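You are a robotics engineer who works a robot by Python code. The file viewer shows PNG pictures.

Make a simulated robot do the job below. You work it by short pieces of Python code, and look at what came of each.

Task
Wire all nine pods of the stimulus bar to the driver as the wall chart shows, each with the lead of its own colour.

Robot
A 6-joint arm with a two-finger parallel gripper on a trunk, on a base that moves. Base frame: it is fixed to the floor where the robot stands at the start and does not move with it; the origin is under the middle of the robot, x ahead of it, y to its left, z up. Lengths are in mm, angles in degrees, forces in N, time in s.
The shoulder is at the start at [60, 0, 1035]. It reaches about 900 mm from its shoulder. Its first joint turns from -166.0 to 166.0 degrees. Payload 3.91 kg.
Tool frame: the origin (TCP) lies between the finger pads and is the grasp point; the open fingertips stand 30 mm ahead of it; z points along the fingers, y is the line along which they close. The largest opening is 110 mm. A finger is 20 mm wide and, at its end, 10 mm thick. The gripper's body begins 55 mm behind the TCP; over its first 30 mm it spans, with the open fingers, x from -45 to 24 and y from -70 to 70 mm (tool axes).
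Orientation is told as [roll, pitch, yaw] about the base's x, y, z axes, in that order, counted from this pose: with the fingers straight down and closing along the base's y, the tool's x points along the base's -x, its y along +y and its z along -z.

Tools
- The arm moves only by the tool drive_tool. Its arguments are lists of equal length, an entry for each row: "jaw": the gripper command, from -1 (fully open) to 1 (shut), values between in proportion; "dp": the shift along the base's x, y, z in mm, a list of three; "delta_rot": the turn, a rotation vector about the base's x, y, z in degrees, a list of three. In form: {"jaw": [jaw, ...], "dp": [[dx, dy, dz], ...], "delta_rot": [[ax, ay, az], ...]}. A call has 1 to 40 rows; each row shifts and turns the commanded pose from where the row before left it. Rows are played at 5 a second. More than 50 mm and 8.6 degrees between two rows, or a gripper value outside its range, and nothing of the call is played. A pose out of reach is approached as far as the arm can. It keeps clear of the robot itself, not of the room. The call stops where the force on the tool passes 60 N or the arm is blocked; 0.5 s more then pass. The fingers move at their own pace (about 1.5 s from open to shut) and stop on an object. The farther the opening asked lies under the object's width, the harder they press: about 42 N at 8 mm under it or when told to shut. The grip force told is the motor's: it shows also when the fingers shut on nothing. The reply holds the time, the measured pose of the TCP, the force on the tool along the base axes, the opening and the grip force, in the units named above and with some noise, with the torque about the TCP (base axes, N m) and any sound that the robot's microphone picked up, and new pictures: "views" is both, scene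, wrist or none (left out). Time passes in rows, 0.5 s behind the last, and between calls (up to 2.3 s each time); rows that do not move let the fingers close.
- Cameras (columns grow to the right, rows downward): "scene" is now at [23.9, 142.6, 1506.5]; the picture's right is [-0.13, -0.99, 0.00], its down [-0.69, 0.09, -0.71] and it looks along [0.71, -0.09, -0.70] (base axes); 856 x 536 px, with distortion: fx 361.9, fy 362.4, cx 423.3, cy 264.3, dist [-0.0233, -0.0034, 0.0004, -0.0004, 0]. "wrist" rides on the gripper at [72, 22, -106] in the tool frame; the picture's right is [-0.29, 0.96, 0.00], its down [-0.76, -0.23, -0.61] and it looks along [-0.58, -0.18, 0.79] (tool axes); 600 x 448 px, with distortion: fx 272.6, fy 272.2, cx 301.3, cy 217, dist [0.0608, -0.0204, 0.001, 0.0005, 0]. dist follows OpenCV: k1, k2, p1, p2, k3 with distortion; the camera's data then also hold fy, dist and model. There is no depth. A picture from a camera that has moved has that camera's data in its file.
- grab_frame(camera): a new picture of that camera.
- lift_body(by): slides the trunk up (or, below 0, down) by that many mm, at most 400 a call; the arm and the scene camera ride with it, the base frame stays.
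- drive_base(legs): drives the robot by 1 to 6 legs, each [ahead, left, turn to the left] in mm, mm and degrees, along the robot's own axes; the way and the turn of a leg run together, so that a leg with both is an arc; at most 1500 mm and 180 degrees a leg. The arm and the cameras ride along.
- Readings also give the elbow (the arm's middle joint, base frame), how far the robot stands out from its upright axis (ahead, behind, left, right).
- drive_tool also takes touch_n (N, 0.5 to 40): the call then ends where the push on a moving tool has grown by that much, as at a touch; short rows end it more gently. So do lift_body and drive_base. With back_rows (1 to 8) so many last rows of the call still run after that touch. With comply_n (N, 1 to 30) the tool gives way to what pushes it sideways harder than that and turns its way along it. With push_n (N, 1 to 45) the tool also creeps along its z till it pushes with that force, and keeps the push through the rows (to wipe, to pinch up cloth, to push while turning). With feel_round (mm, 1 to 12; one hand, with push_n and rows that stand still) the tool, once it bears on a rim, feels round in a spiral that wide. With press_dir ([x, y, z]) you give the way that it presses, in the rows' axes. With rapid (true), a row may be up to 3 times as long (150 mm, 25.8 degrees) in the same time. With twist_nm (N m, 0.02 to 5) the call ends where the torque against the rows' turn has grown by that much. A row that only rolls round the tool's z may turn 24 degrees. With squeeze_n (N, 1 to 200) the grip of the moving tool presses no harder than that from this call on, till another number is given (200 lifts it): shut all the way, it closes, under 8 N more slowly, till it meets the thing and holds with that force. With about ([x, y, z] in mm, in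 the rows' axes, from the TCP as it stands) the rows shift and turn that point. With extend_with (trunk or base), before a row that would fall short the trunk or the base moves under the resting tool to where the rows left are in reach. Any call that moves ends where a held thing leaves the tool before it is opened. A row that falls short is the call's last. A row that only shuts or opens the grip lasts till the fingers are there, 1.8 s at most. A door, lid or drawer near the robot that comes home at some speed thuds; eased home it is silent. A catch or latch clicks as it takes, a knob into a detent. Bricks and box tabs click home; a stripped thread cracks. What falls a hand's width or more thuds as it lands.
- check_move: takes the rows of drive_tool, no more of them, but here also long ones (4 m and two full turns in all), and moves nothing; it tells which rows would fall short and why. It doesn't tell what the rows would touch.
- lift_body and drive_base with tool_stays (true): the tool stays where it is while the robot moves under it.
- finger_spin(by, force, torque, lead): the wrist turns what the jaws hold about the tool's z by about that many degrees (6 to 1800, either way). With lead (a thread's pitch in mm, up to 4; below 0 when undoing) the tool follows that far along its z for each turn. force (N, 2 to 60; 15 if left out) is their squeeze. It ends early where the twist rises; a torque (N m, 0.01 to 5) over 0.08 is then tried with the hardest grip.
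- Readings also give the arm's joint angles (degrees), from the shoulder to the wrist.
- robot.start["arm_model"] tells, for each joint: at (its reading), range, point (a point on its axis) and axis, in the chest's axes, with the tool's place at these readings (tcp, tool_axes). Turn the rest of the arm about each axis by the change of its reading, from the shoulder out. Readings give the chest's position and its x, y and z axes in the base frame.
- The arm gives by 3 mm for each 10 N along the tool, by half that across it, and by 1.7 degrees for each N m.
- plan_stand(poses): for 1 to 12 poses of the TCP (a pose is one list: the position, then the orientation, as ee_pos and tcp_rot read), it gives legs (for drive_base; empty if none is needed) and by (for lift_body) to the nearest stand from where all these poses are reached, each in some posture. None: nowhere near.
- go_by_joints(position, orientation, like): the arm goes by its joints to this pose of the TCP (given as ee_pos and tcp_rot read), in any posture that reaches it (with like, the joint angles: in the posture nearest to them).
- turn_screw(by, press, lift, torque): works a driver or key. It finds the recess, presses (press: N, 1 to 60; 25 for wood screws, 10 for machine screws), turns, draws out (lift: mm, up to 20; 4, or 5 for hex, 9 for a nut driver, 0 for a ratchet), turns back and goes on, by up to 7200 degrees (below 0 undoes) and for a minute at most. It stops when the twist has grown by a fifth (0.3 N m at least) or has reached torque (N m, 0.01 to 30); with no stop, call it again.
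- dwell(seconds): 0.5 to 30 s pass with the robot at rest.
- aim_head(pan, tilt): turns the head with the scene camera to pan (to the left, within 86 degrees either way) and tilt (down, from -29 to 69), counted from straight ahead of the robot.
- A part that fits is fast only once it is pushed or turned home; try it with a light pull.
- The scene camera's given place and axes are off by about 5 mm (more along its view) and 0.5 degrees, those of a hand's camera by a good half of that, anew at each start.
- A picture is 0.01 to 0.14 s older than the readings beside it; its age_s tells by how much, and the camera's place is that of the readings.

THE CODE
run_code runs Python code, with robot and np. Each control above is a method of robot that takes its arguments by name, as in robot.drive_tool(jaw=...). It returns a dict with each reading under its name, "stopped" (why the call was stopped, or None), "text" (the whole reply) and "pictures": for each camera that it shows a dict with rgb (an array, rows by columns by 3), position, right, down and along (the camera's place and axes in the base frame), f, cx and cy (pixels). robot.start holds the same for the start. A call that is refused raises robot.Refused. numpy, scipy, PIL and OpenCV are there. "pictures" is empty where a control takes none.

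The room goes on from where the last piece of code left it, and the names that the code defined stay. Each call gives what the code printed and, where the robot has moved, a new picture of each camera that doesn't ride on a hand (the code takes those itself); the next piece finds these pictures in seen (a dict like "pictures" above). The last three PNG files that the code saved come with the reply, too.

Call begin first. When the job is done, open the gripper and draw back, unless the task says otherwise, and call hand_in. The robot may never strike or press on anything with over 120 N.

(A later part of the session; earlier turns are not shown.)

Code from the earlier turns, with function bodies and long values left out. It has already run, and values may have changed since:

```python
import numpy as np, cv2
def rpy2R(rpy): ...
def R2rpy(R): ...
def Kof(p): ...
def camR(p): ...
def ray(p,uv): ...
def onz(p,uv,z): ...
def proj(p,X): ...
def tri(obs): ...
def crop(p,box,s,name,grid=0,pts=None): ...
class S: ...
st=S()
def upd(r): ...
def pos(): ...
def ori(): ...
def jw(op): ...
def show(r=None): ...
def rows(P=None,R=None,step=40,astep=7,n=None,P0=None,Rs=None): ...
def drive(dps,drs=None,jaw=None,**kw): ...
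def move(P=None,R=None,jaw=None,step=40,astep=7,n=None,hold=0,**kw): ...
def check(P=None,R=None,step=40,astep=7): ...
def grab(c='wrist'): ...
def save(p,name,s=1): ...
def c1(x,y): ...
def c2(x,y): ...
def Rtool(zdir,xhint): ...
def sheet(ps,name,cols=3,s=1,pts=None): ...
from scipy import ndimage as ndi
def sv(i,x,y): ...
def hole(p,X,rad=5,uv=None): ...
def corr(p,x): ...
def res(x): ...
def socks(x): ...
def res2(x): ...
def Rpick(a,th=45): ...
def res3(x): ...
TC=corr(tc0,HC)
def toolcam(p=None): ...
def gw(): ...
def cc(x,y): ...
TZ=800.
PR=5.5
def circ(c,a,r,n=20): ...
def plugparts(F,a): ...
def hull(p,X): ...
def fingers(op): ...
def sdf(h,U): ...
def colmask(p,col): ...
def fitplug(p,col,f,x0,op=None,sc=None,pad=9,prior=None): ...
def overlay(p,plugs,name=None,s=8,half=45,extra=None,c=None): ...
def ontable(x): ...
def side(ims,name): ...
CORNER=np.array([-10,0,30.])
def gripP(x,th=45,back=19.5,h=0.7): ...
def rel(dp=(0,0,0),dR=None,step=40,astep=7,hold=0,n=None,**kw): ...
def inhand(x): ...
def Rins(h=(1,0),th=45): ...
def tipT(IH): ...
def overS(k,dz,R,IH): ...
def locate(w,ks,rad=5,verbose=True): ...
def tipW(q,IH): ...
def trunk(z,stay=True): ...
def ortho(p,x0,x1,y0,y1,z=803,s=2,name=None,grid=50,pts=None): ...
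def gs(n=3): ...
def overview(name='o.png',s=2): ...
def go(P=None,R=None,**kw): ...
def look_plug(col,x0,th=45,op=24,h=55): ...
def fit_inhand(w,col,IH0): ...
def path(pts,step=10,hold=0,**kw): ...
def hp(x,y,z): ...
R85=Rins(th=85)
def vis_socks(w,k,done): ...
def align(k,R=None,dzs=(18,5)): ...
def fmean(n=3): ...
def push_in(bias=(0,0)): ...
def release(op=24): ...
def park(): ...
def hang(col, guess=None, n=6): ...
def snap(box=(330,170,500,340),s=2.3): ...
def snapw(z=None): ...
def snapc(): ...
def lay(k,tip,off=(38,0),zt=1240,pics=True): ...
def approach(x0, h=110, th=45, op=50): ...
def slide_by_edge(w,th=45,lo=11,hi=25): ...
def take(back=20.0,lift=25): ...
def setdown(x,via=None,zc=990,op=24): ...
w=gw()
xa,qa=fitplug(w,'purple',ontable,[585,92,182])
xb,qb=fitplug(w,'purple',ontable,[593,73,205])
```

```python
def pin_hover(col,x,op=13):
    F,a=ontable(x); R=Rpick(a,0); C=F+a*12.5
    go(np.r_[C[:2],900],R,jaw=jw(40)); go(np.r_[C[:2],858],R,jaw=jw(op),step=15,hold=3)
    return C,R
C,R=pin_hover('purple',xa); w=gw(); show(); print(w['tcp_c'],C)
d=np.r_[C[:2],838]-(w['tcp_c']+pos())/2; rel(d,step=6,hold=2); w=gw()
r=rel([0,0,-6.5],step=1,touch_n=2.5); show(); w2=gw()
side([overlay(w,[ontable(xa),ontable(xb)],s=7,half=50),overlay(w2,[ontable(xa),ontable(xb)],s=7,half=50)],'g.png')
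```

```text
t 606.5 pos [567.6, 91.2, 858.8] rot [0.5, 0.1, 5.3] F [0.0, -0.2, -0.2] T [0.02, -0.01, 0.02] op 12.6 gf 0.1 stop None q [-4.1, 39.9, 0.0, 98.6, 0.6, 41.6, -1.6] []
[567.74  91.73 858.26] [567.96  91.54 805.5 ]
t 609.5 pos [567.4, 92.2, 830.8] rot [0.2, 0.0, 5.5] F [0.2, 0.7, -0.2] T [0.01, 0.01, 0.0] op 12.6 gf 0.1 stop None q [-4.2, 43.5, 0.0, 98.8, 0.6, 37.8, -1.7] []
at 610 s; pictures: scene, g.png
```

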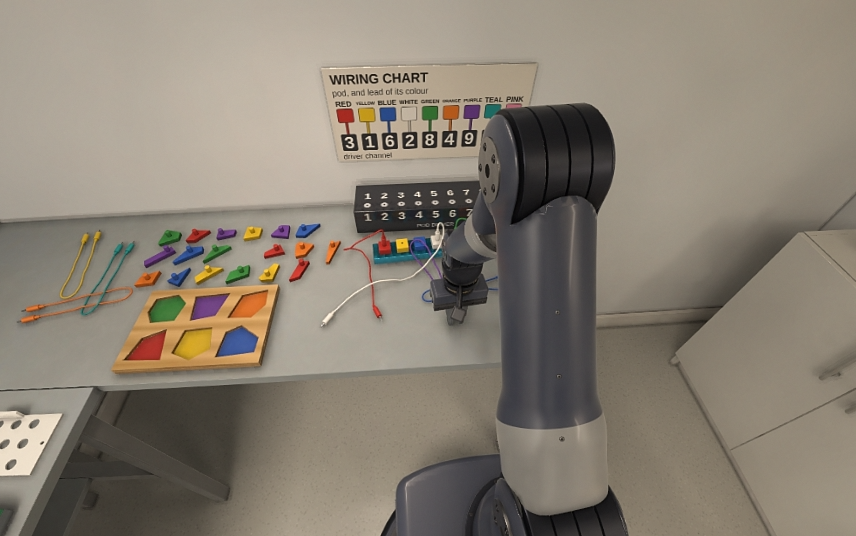

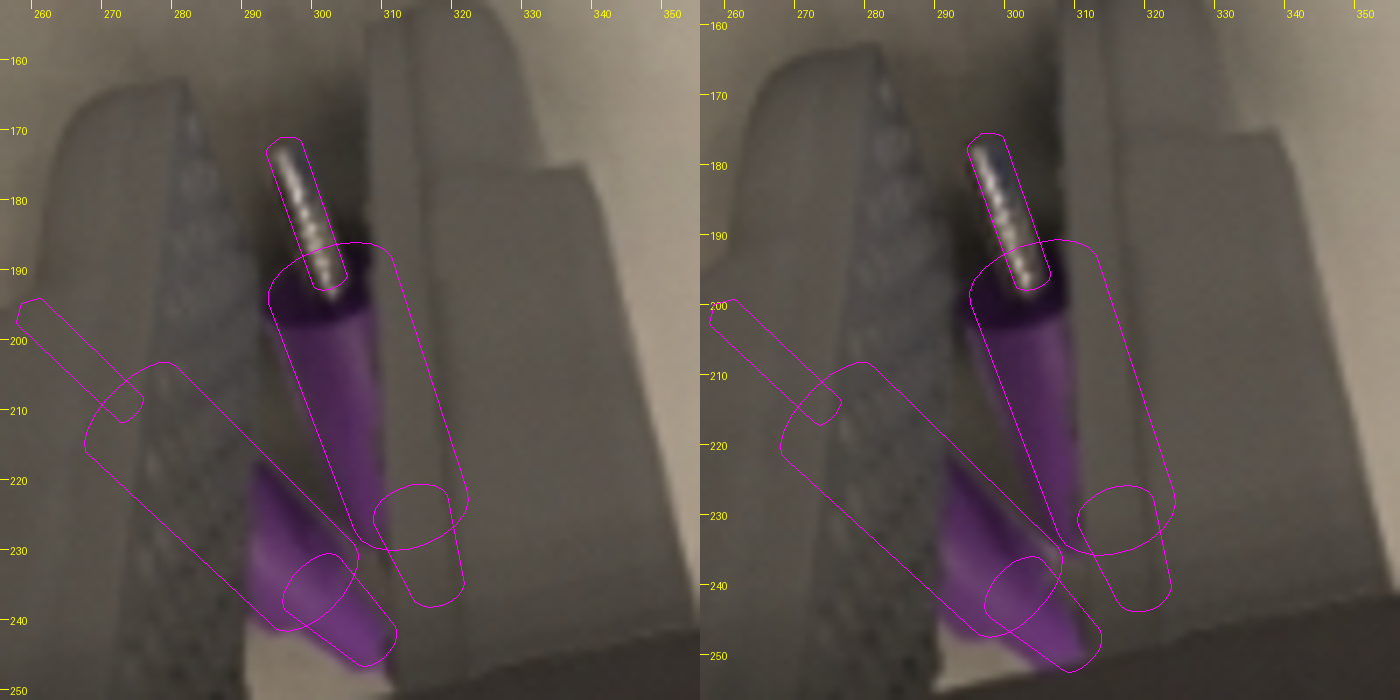

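```python
drive([[0,0,0]]*3,jaw=1); show()
rel([0,0,2]); rel([-62,14,0],step=5,hold=1); rel([0,0,-1.5],step=0.8,hold=1); show()
drive([[0,0,0]]*3,jaw=jw(16)); rel([0,0,70],step=12)
go([610,80,900],Rpick([-1,0],25),jaw=-1,hold=3); w=gw(); ortho(w,480,700,10,190,z=805,s=5,grid=10,name='f.png')
```

```text
t 610.7 pos [567.5, 92.2, 830.7] rot [0.2, 0.0, 5.5] F [0.2, 0.2, 0.6] T [0.0, 0.01, 0.01] op 1.8 gf 42.4 stop None q [-4.2, 43.5, 0.0, 98.7, 0.6, 37.9, -1.6] []
t 615.1 pos [505.2, 105.9, 832.3] rot [0.2, 0.2, 5.3] F [0.0, -0.5, -1.2] T [-0.02, 0.04, -0.03] op 1.8 gf 41.7 stop None q [-7.4, 38.3, 0.0, 110.5, 0.7, 31.3, 1.5] []
at 619 s; pictures: scene, f.png
```

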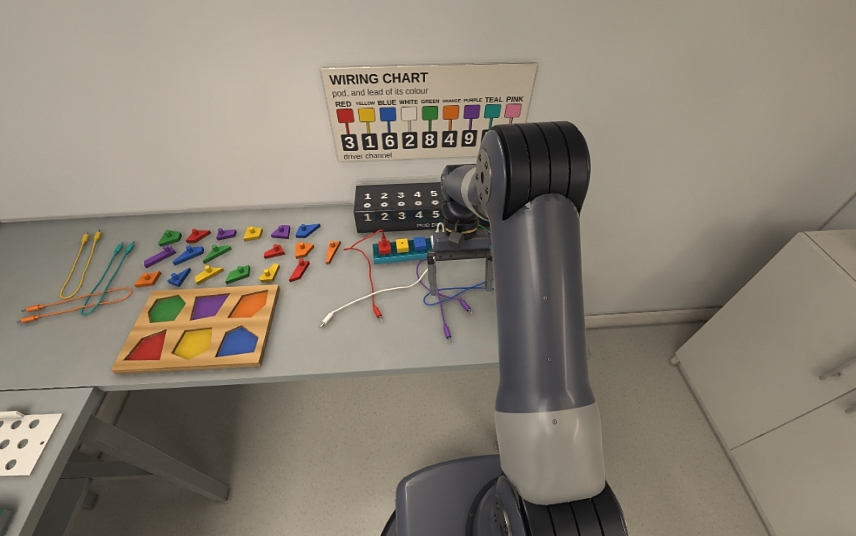

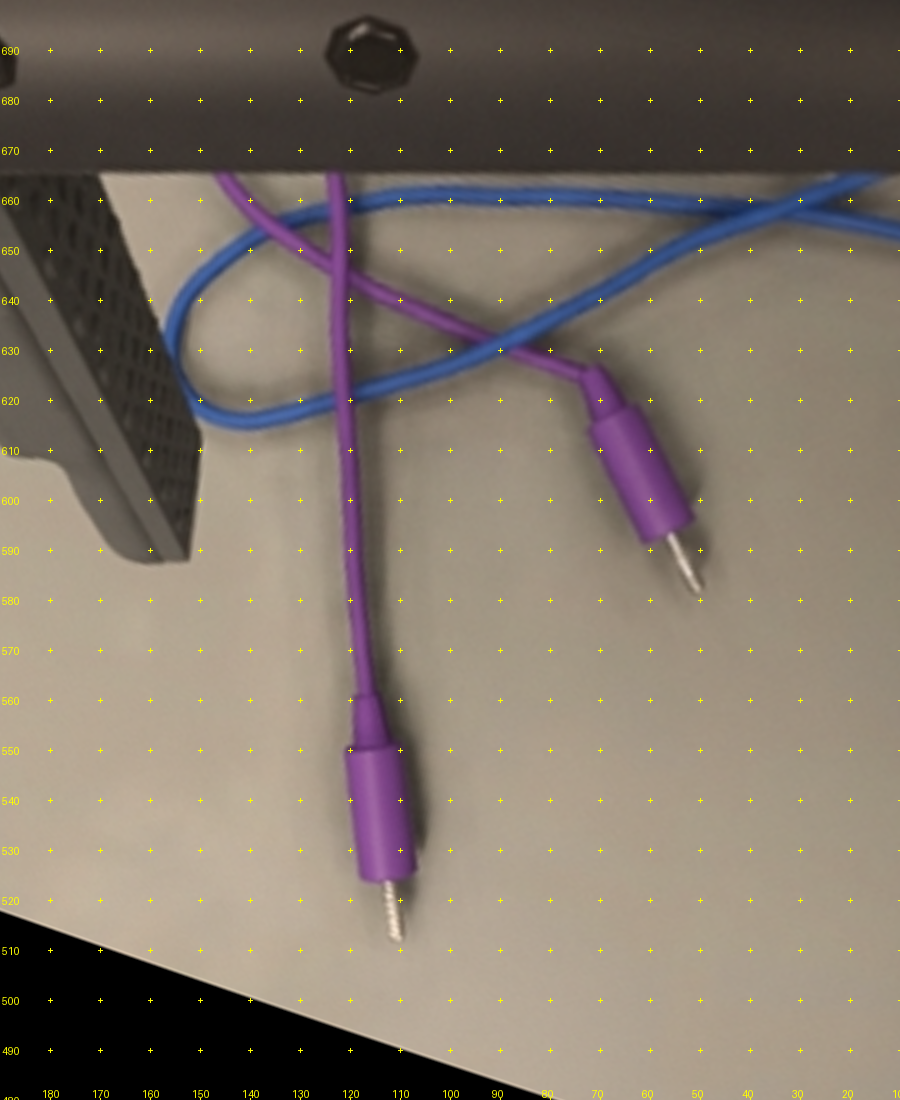

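```python
look_plug('purple',[526,112,187]); take()
ims=[]
def snapc(box=(380,215,540,370),s=3.2): ims.append(crop(gs(1),box,s,None))
go([470,90,870],Rpick([-1,-0.2],25),step=5,hold=2); snapc()
go([430,40,920],Rins(th=88),step=5,hold=2); snapc()
w=gw(); save(w,'w.png',1.5); side(ims,'s.png')
```

```text
far fit [526.78 113.25 186.8 ] 0.979017357208899
near fit [525.9  113.88 186.81] 0.9742561071169296
STOPPED stopped in row 12: the force on the tool changed by as much as was asked; the commanded pose now lies on the row's line, as far along as the tool got
touch True [-0.06, 0.5, -0.06] corner height -0.3 0.0
opening 10.8 [0.4, 0.7, 2.4]
in hand [20.   5.4  0.   0.1] op 10.8
at 638 s; pictures: scene, g.png, w.png, s.png
```

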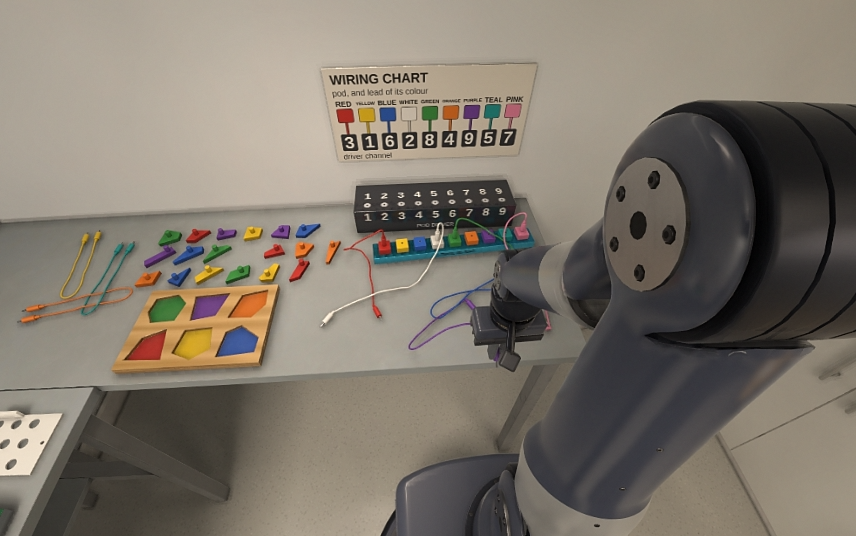

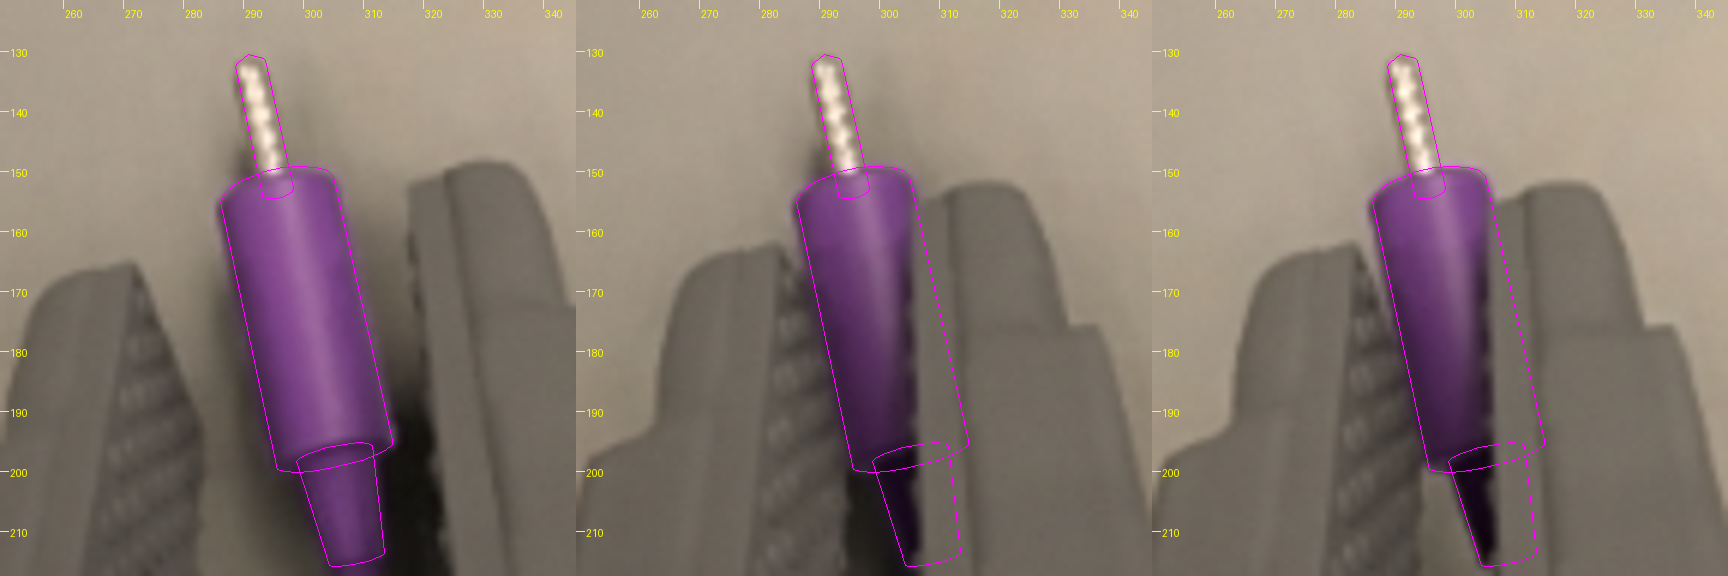

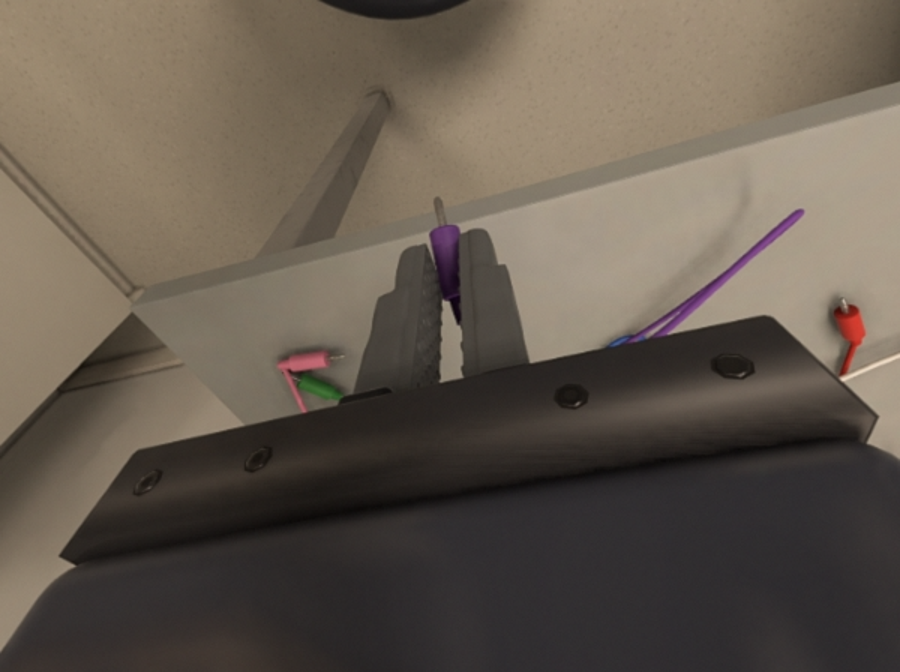

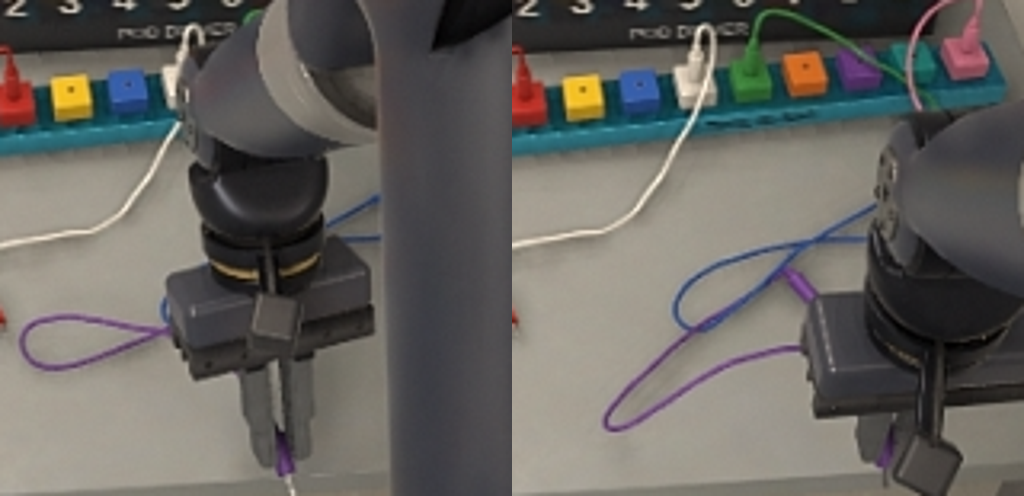

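```python
ims=[]
def snapc(box=(340,215,540,380),s=2.6): ims.append(crop(gs(1),box,s,None))
go([440,220,1010],R85,step=8,hold=2); snapc()
go([420,330,1030],R85,step=5,hold=2); snapc()
go([400,410,1060],R85,step=5,hold=2); snapc()
side(ims,'s.png'); w=gw(); save(w,'w.png',1.5)
```

```text
at 653 s; pictures: scene, s.png, w.png
```

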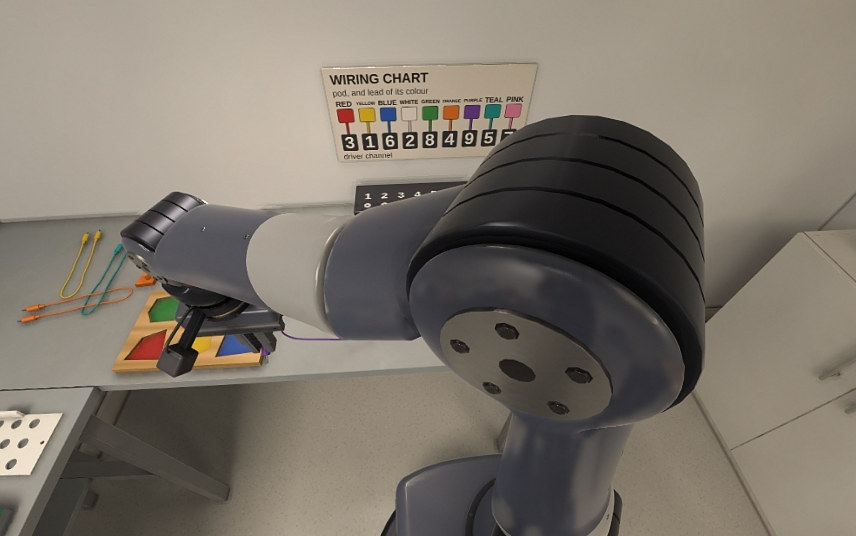

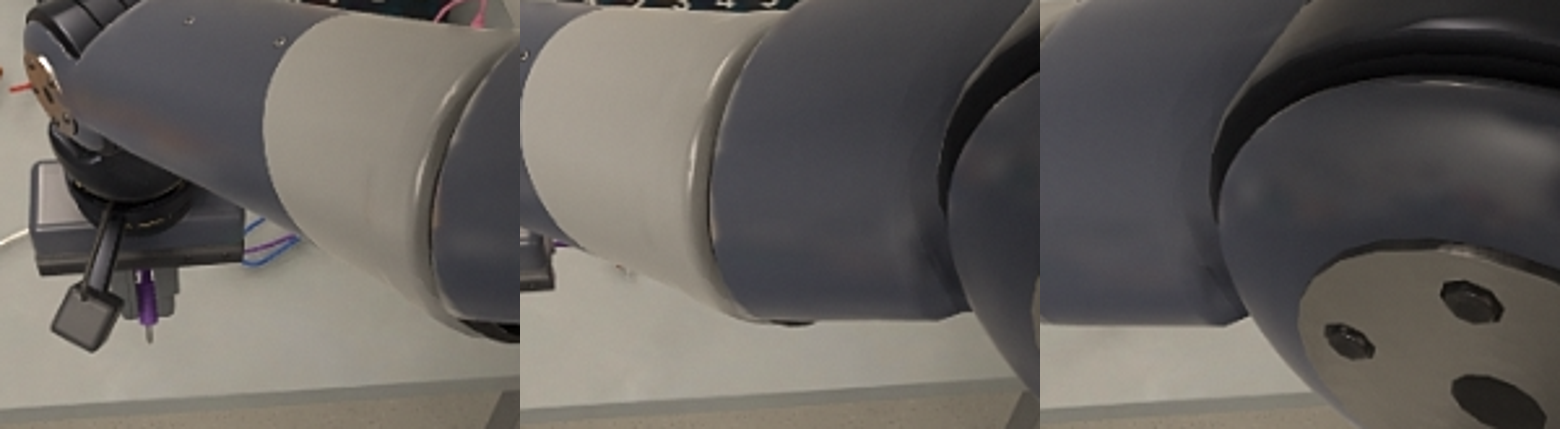

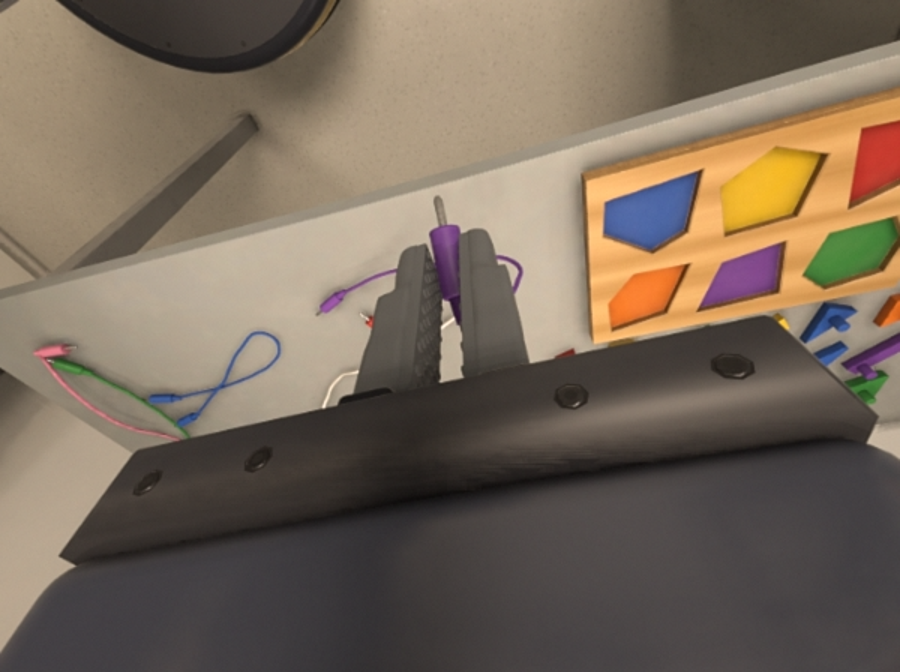

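```python
setdown([490,455,100],via=([470,420,960],Rpick([np.cos(np.radians(130)),np.sin(np.radians(130))],20)))
park(); ov=overview()
```

```text
STOPPED stopped in row 9: the force on the tool changed by as much as was asked; the commanded pose now lies on the row's line, as far along as the tool got
set True [0.67 1.82 0.22]
at 675 s; pictures: scene, g.png, o.png
```

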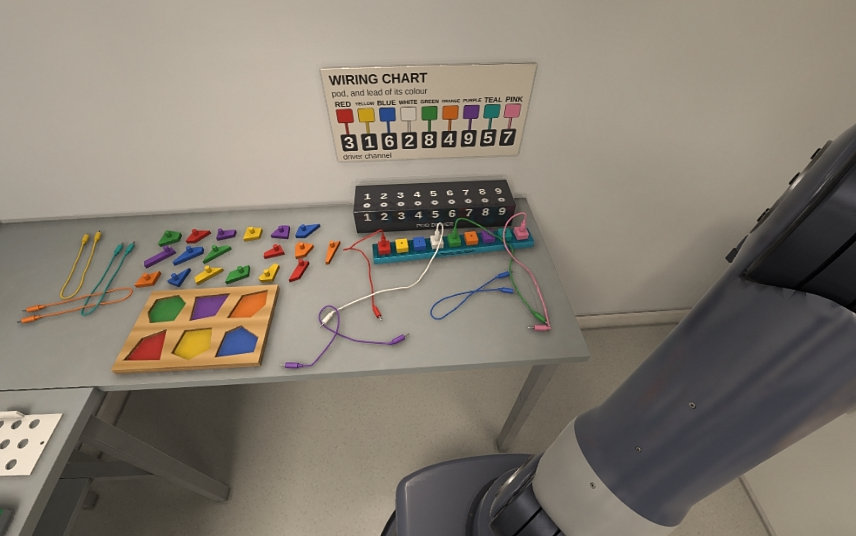

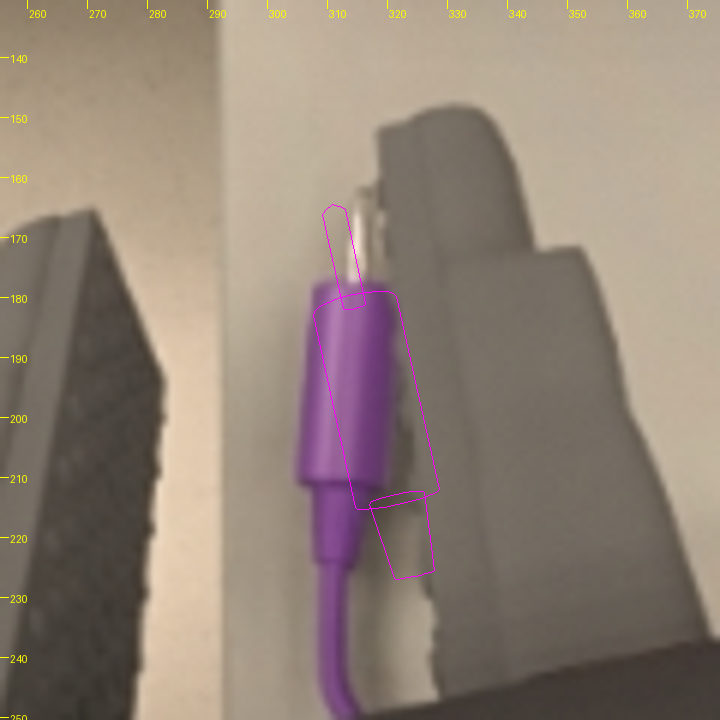

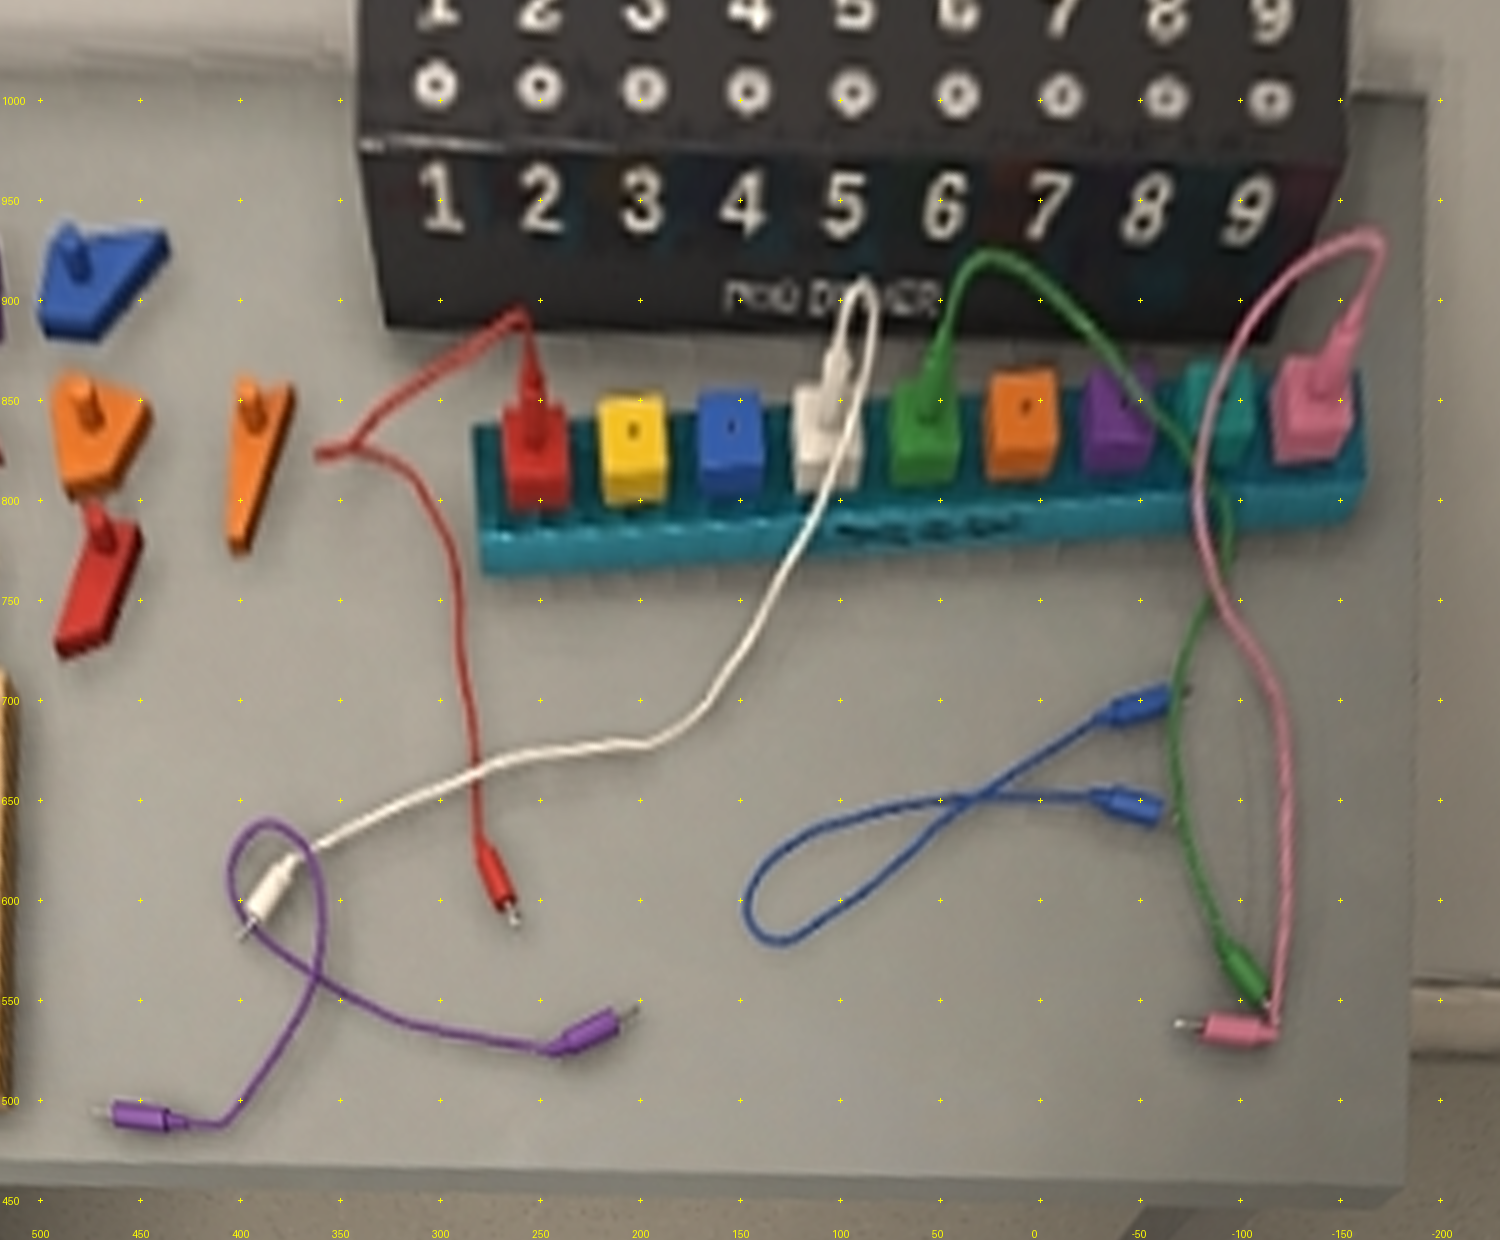

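```python
x0=[640,-59,258]
approach(x0,h=100); look_plug('blue',x0,op=22); take()
a=ontable(st.plug[1])[1]
path([(pos()+[0,10,60],ori()),([600,40,1020],rpy2R([0,-5,35])),([590,60,1150],R85),([580,70,1295],R85)],step=12,hold=3)
a=gs(1); w=gw(); save(w,'w.png',1.5)
```

```text
t 680.0 pos [646.7, -23.8, 931.5] rot [-0.2, 45.2, 77.7] F [-0.2, -0.4, -0.4] T [-0.03, -0.01, 0.04] op 50.6 gf 0.2 stop None q [-6.4, 50.5, 0.0, 74.0, -43.6, 77.5, -52.9] []
far fit [636.76 -59.88 253.2 ] 0.9952998807341416
near fit [636.52 -60.54 253.14] 0.9969341439603376
STOPPED stopped in row 10: the force on the tool changed by as much as was asked; the commanded pose now lies on the row's line, as far along as the tool got
touch True [-0.07, -0.08, -0.07] corner height -0.5 0.1
opening 10.6 [1.0, -0.8, 1.4]
in hand [21.2  5.4  0.   0.1] op 10.6
at 699 s; pictures: scene, f.png, g.png, w.png
```

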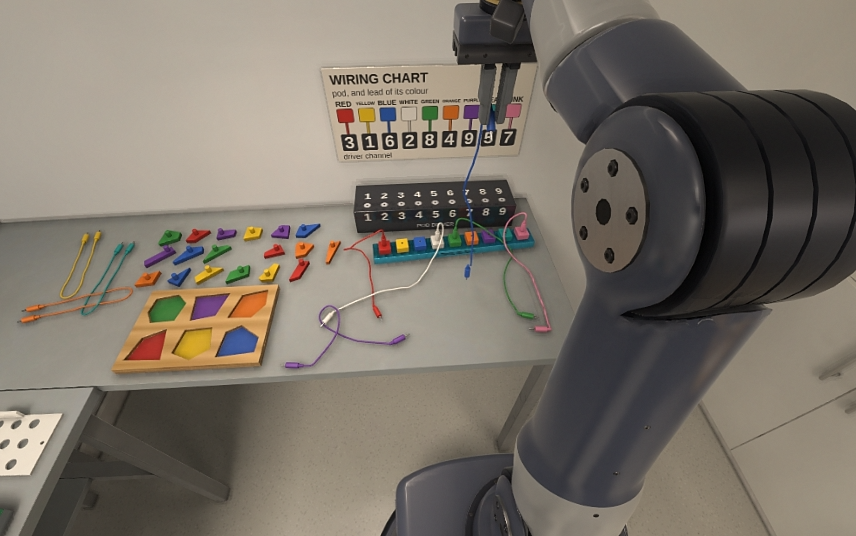

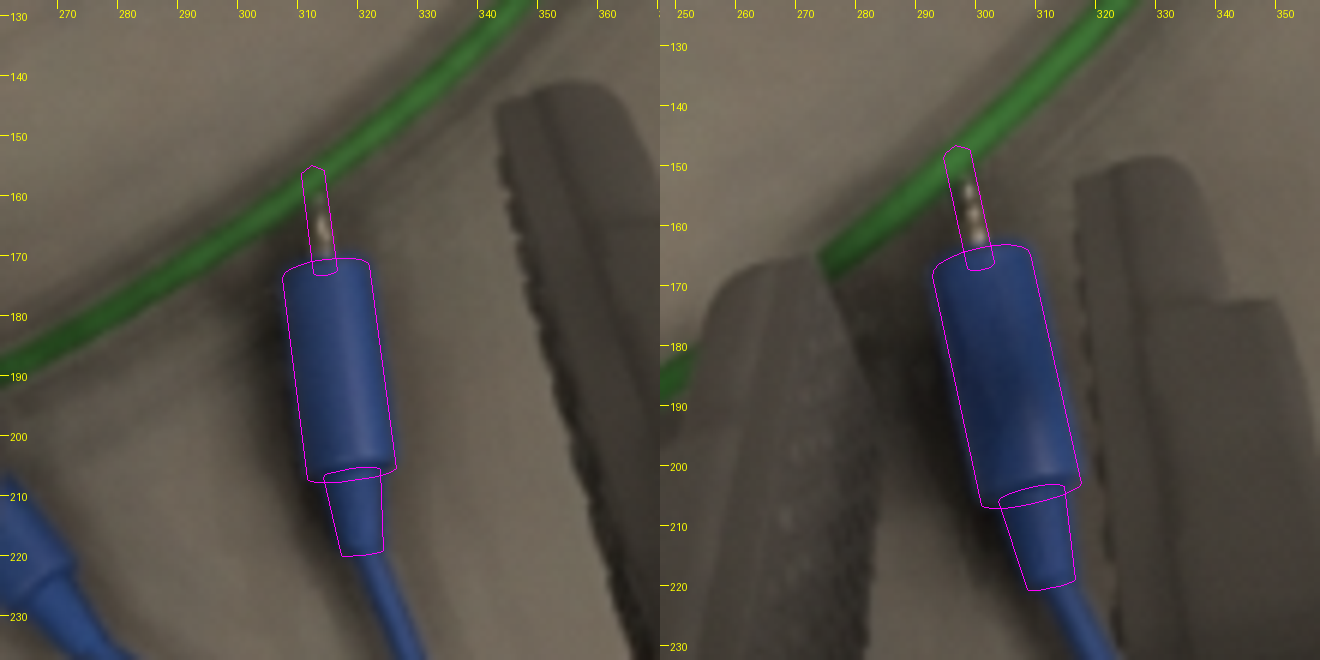

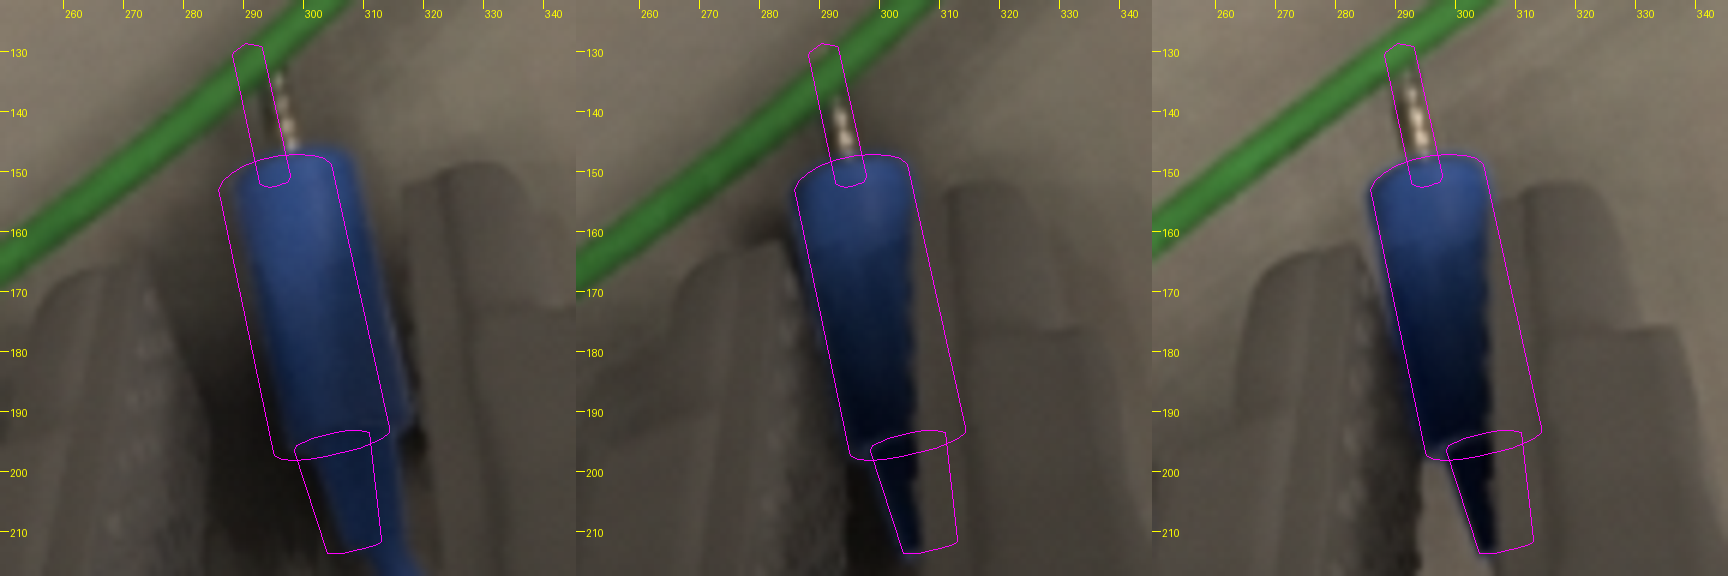

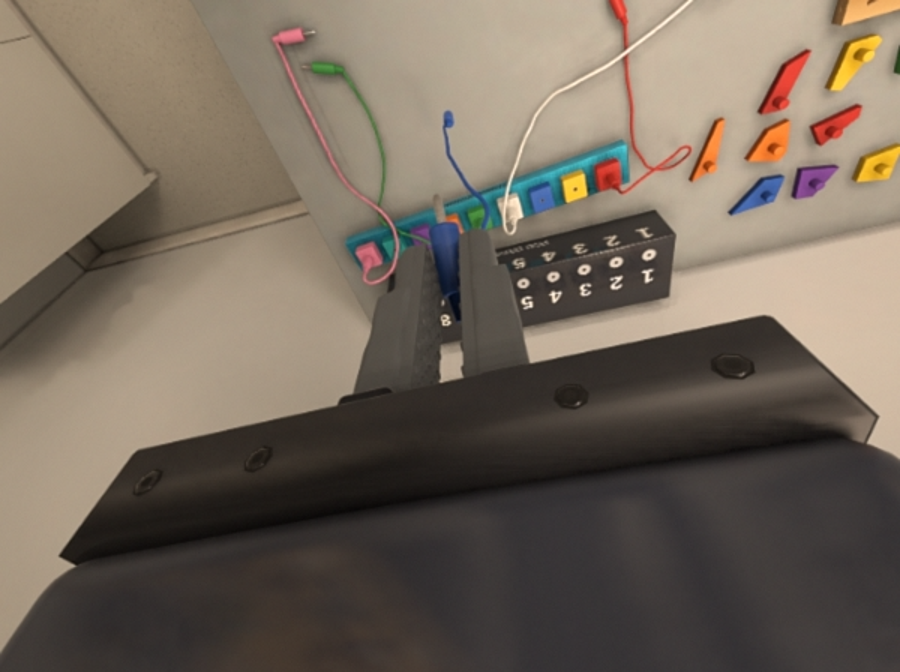

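```python
go([490,90,1285],R85,step=5)
lay(2,(505,95),off=(42,8),zt=1238); align(2)
```

```text
locate [1, 2, 5, 6] shift [-0.13  0.17 -0.14] [-0.02 -0.03 -0.1 ] res [-0.1  0.1  0.1 -0.1  0.  -0.2 -0.   0.5]
tip-socket [-0.02  0.9  19.68] F [-0.8, 0.1, -0.3]
locate [1, 2, 5, 6] shift [-0.94 -0.1  -0.08] [ 0.01  0.01 -0.04] res [ 0.1 -0.1 -0.3  0.1  0.2 -0.  -0.1  0. ]
tip-socket [-0.28 -0.53  4.71] F [0.1, -0.1, -0.3]
at 734 s; pictures: scene, s.png, f.png, w.png
```

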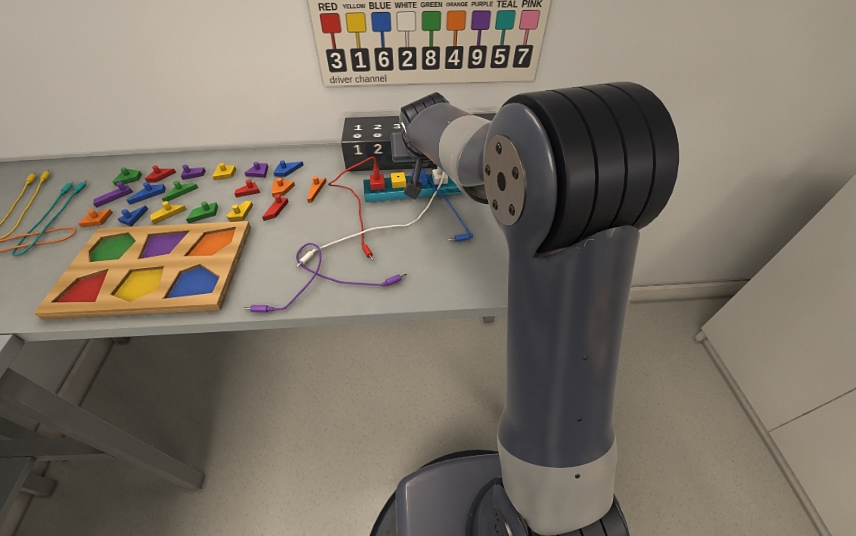

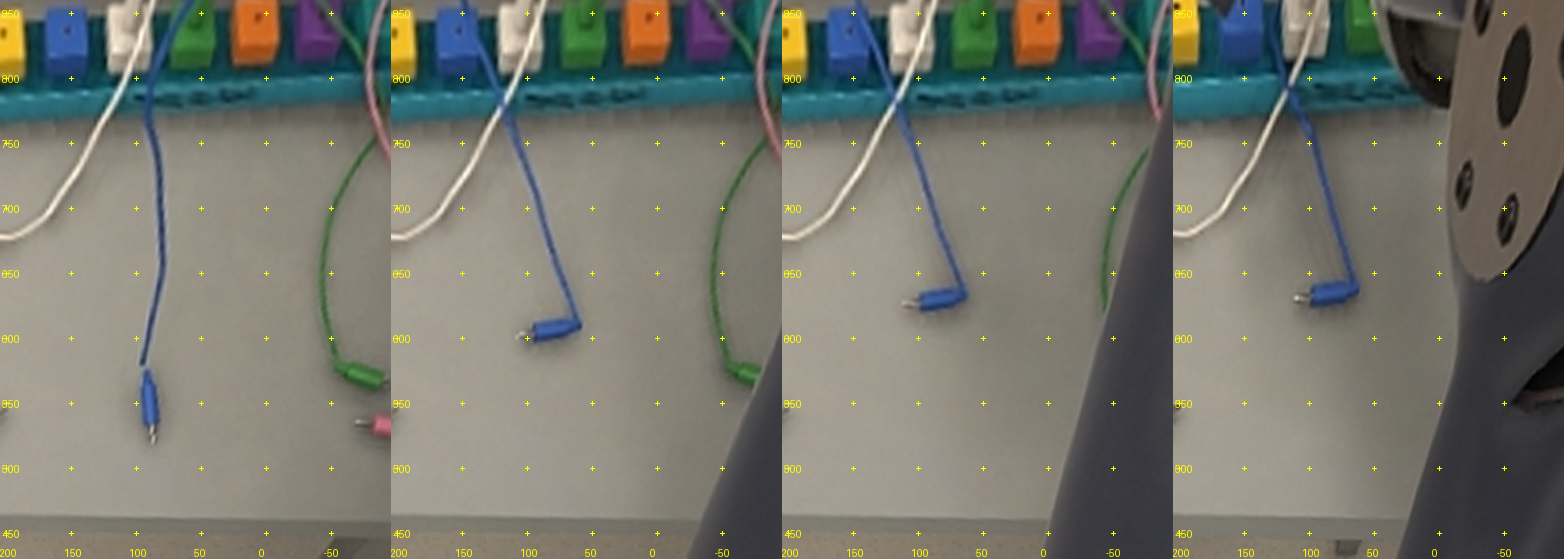

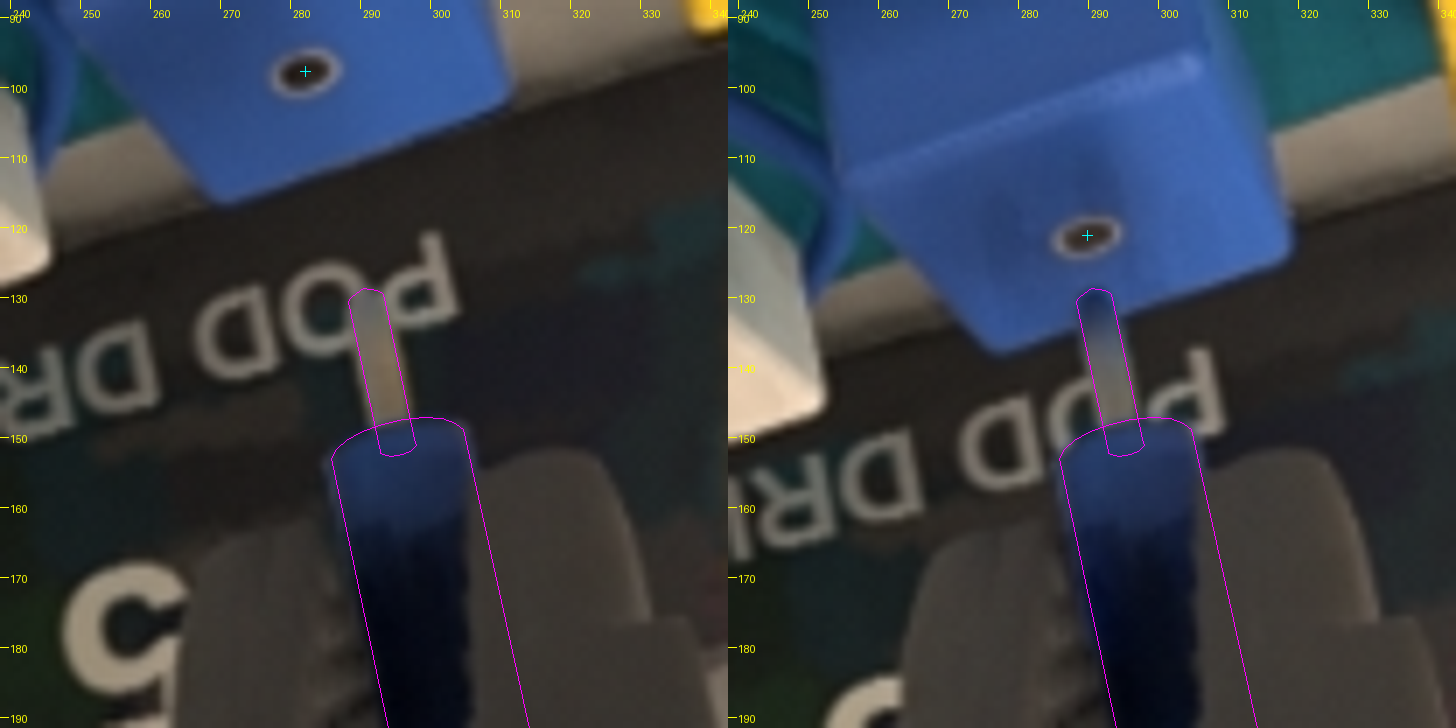

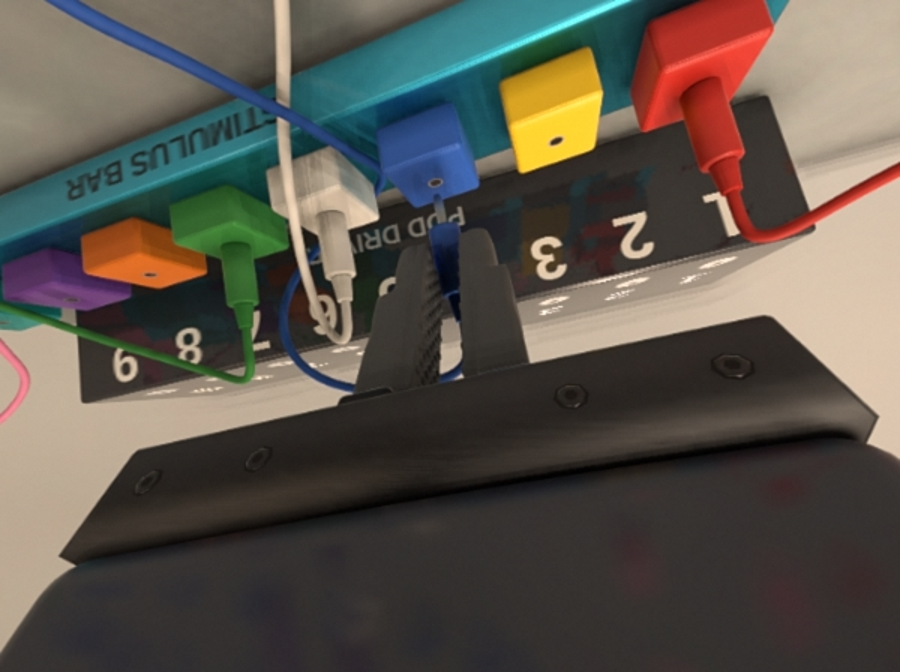

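```python
def finish_plug(bias=(0.4,0),view=True):
    ok=push_in(bias=bias); print('seated',ok)
    if ok:
        release(); rel([-50,0,70],step=15,hold=2); save(gw(),'w.png',1.5)
        if view: park(); overview()
    return ok
finish_plug()
```

```text
cmd -4 z -5.0 [0.98 0.57 1.93]
 cmd -6 z -4.7 [1.24 1.07 2.84]
 cmd -9 z -7.8 [1.48 0.71 2.93]
 cmd -12 z -10.3 [-0.6   0.83  6.63]
 cmd -15 z -12.0 [-1.34  0.22 10.25]
 cmd -18 z -15.6 [ 1.4  -0.31  8.05]
 cmd -21 z -14.7 [ 0.91  0.21 12.17]
 cmd -23 z -14.7 [-1.83  0.62 13.7 ]
 cmd -25 z -14.9 [ 0.42  0.44 18.41]
locate [1, 5] shift [0.37 0.16 0.69] [-0.03  0.04 -0.05] res [-0.  -0.   0.   0.1]
pressed tip [  0.67  -0.1  -14.58]
seated True
  pull -15.1 -14.4 [1.88 1.23 2.57]
  pull -14.1 -14.4 [1.49 1.48 0.34]
  pull -13.1 -15.1 [ 0.86  1.43 -2.48]
held True reseated with [ 0.57 -0.08  4.32]
at 769 s; pictures: scene, g.png, w.png, o.png
```

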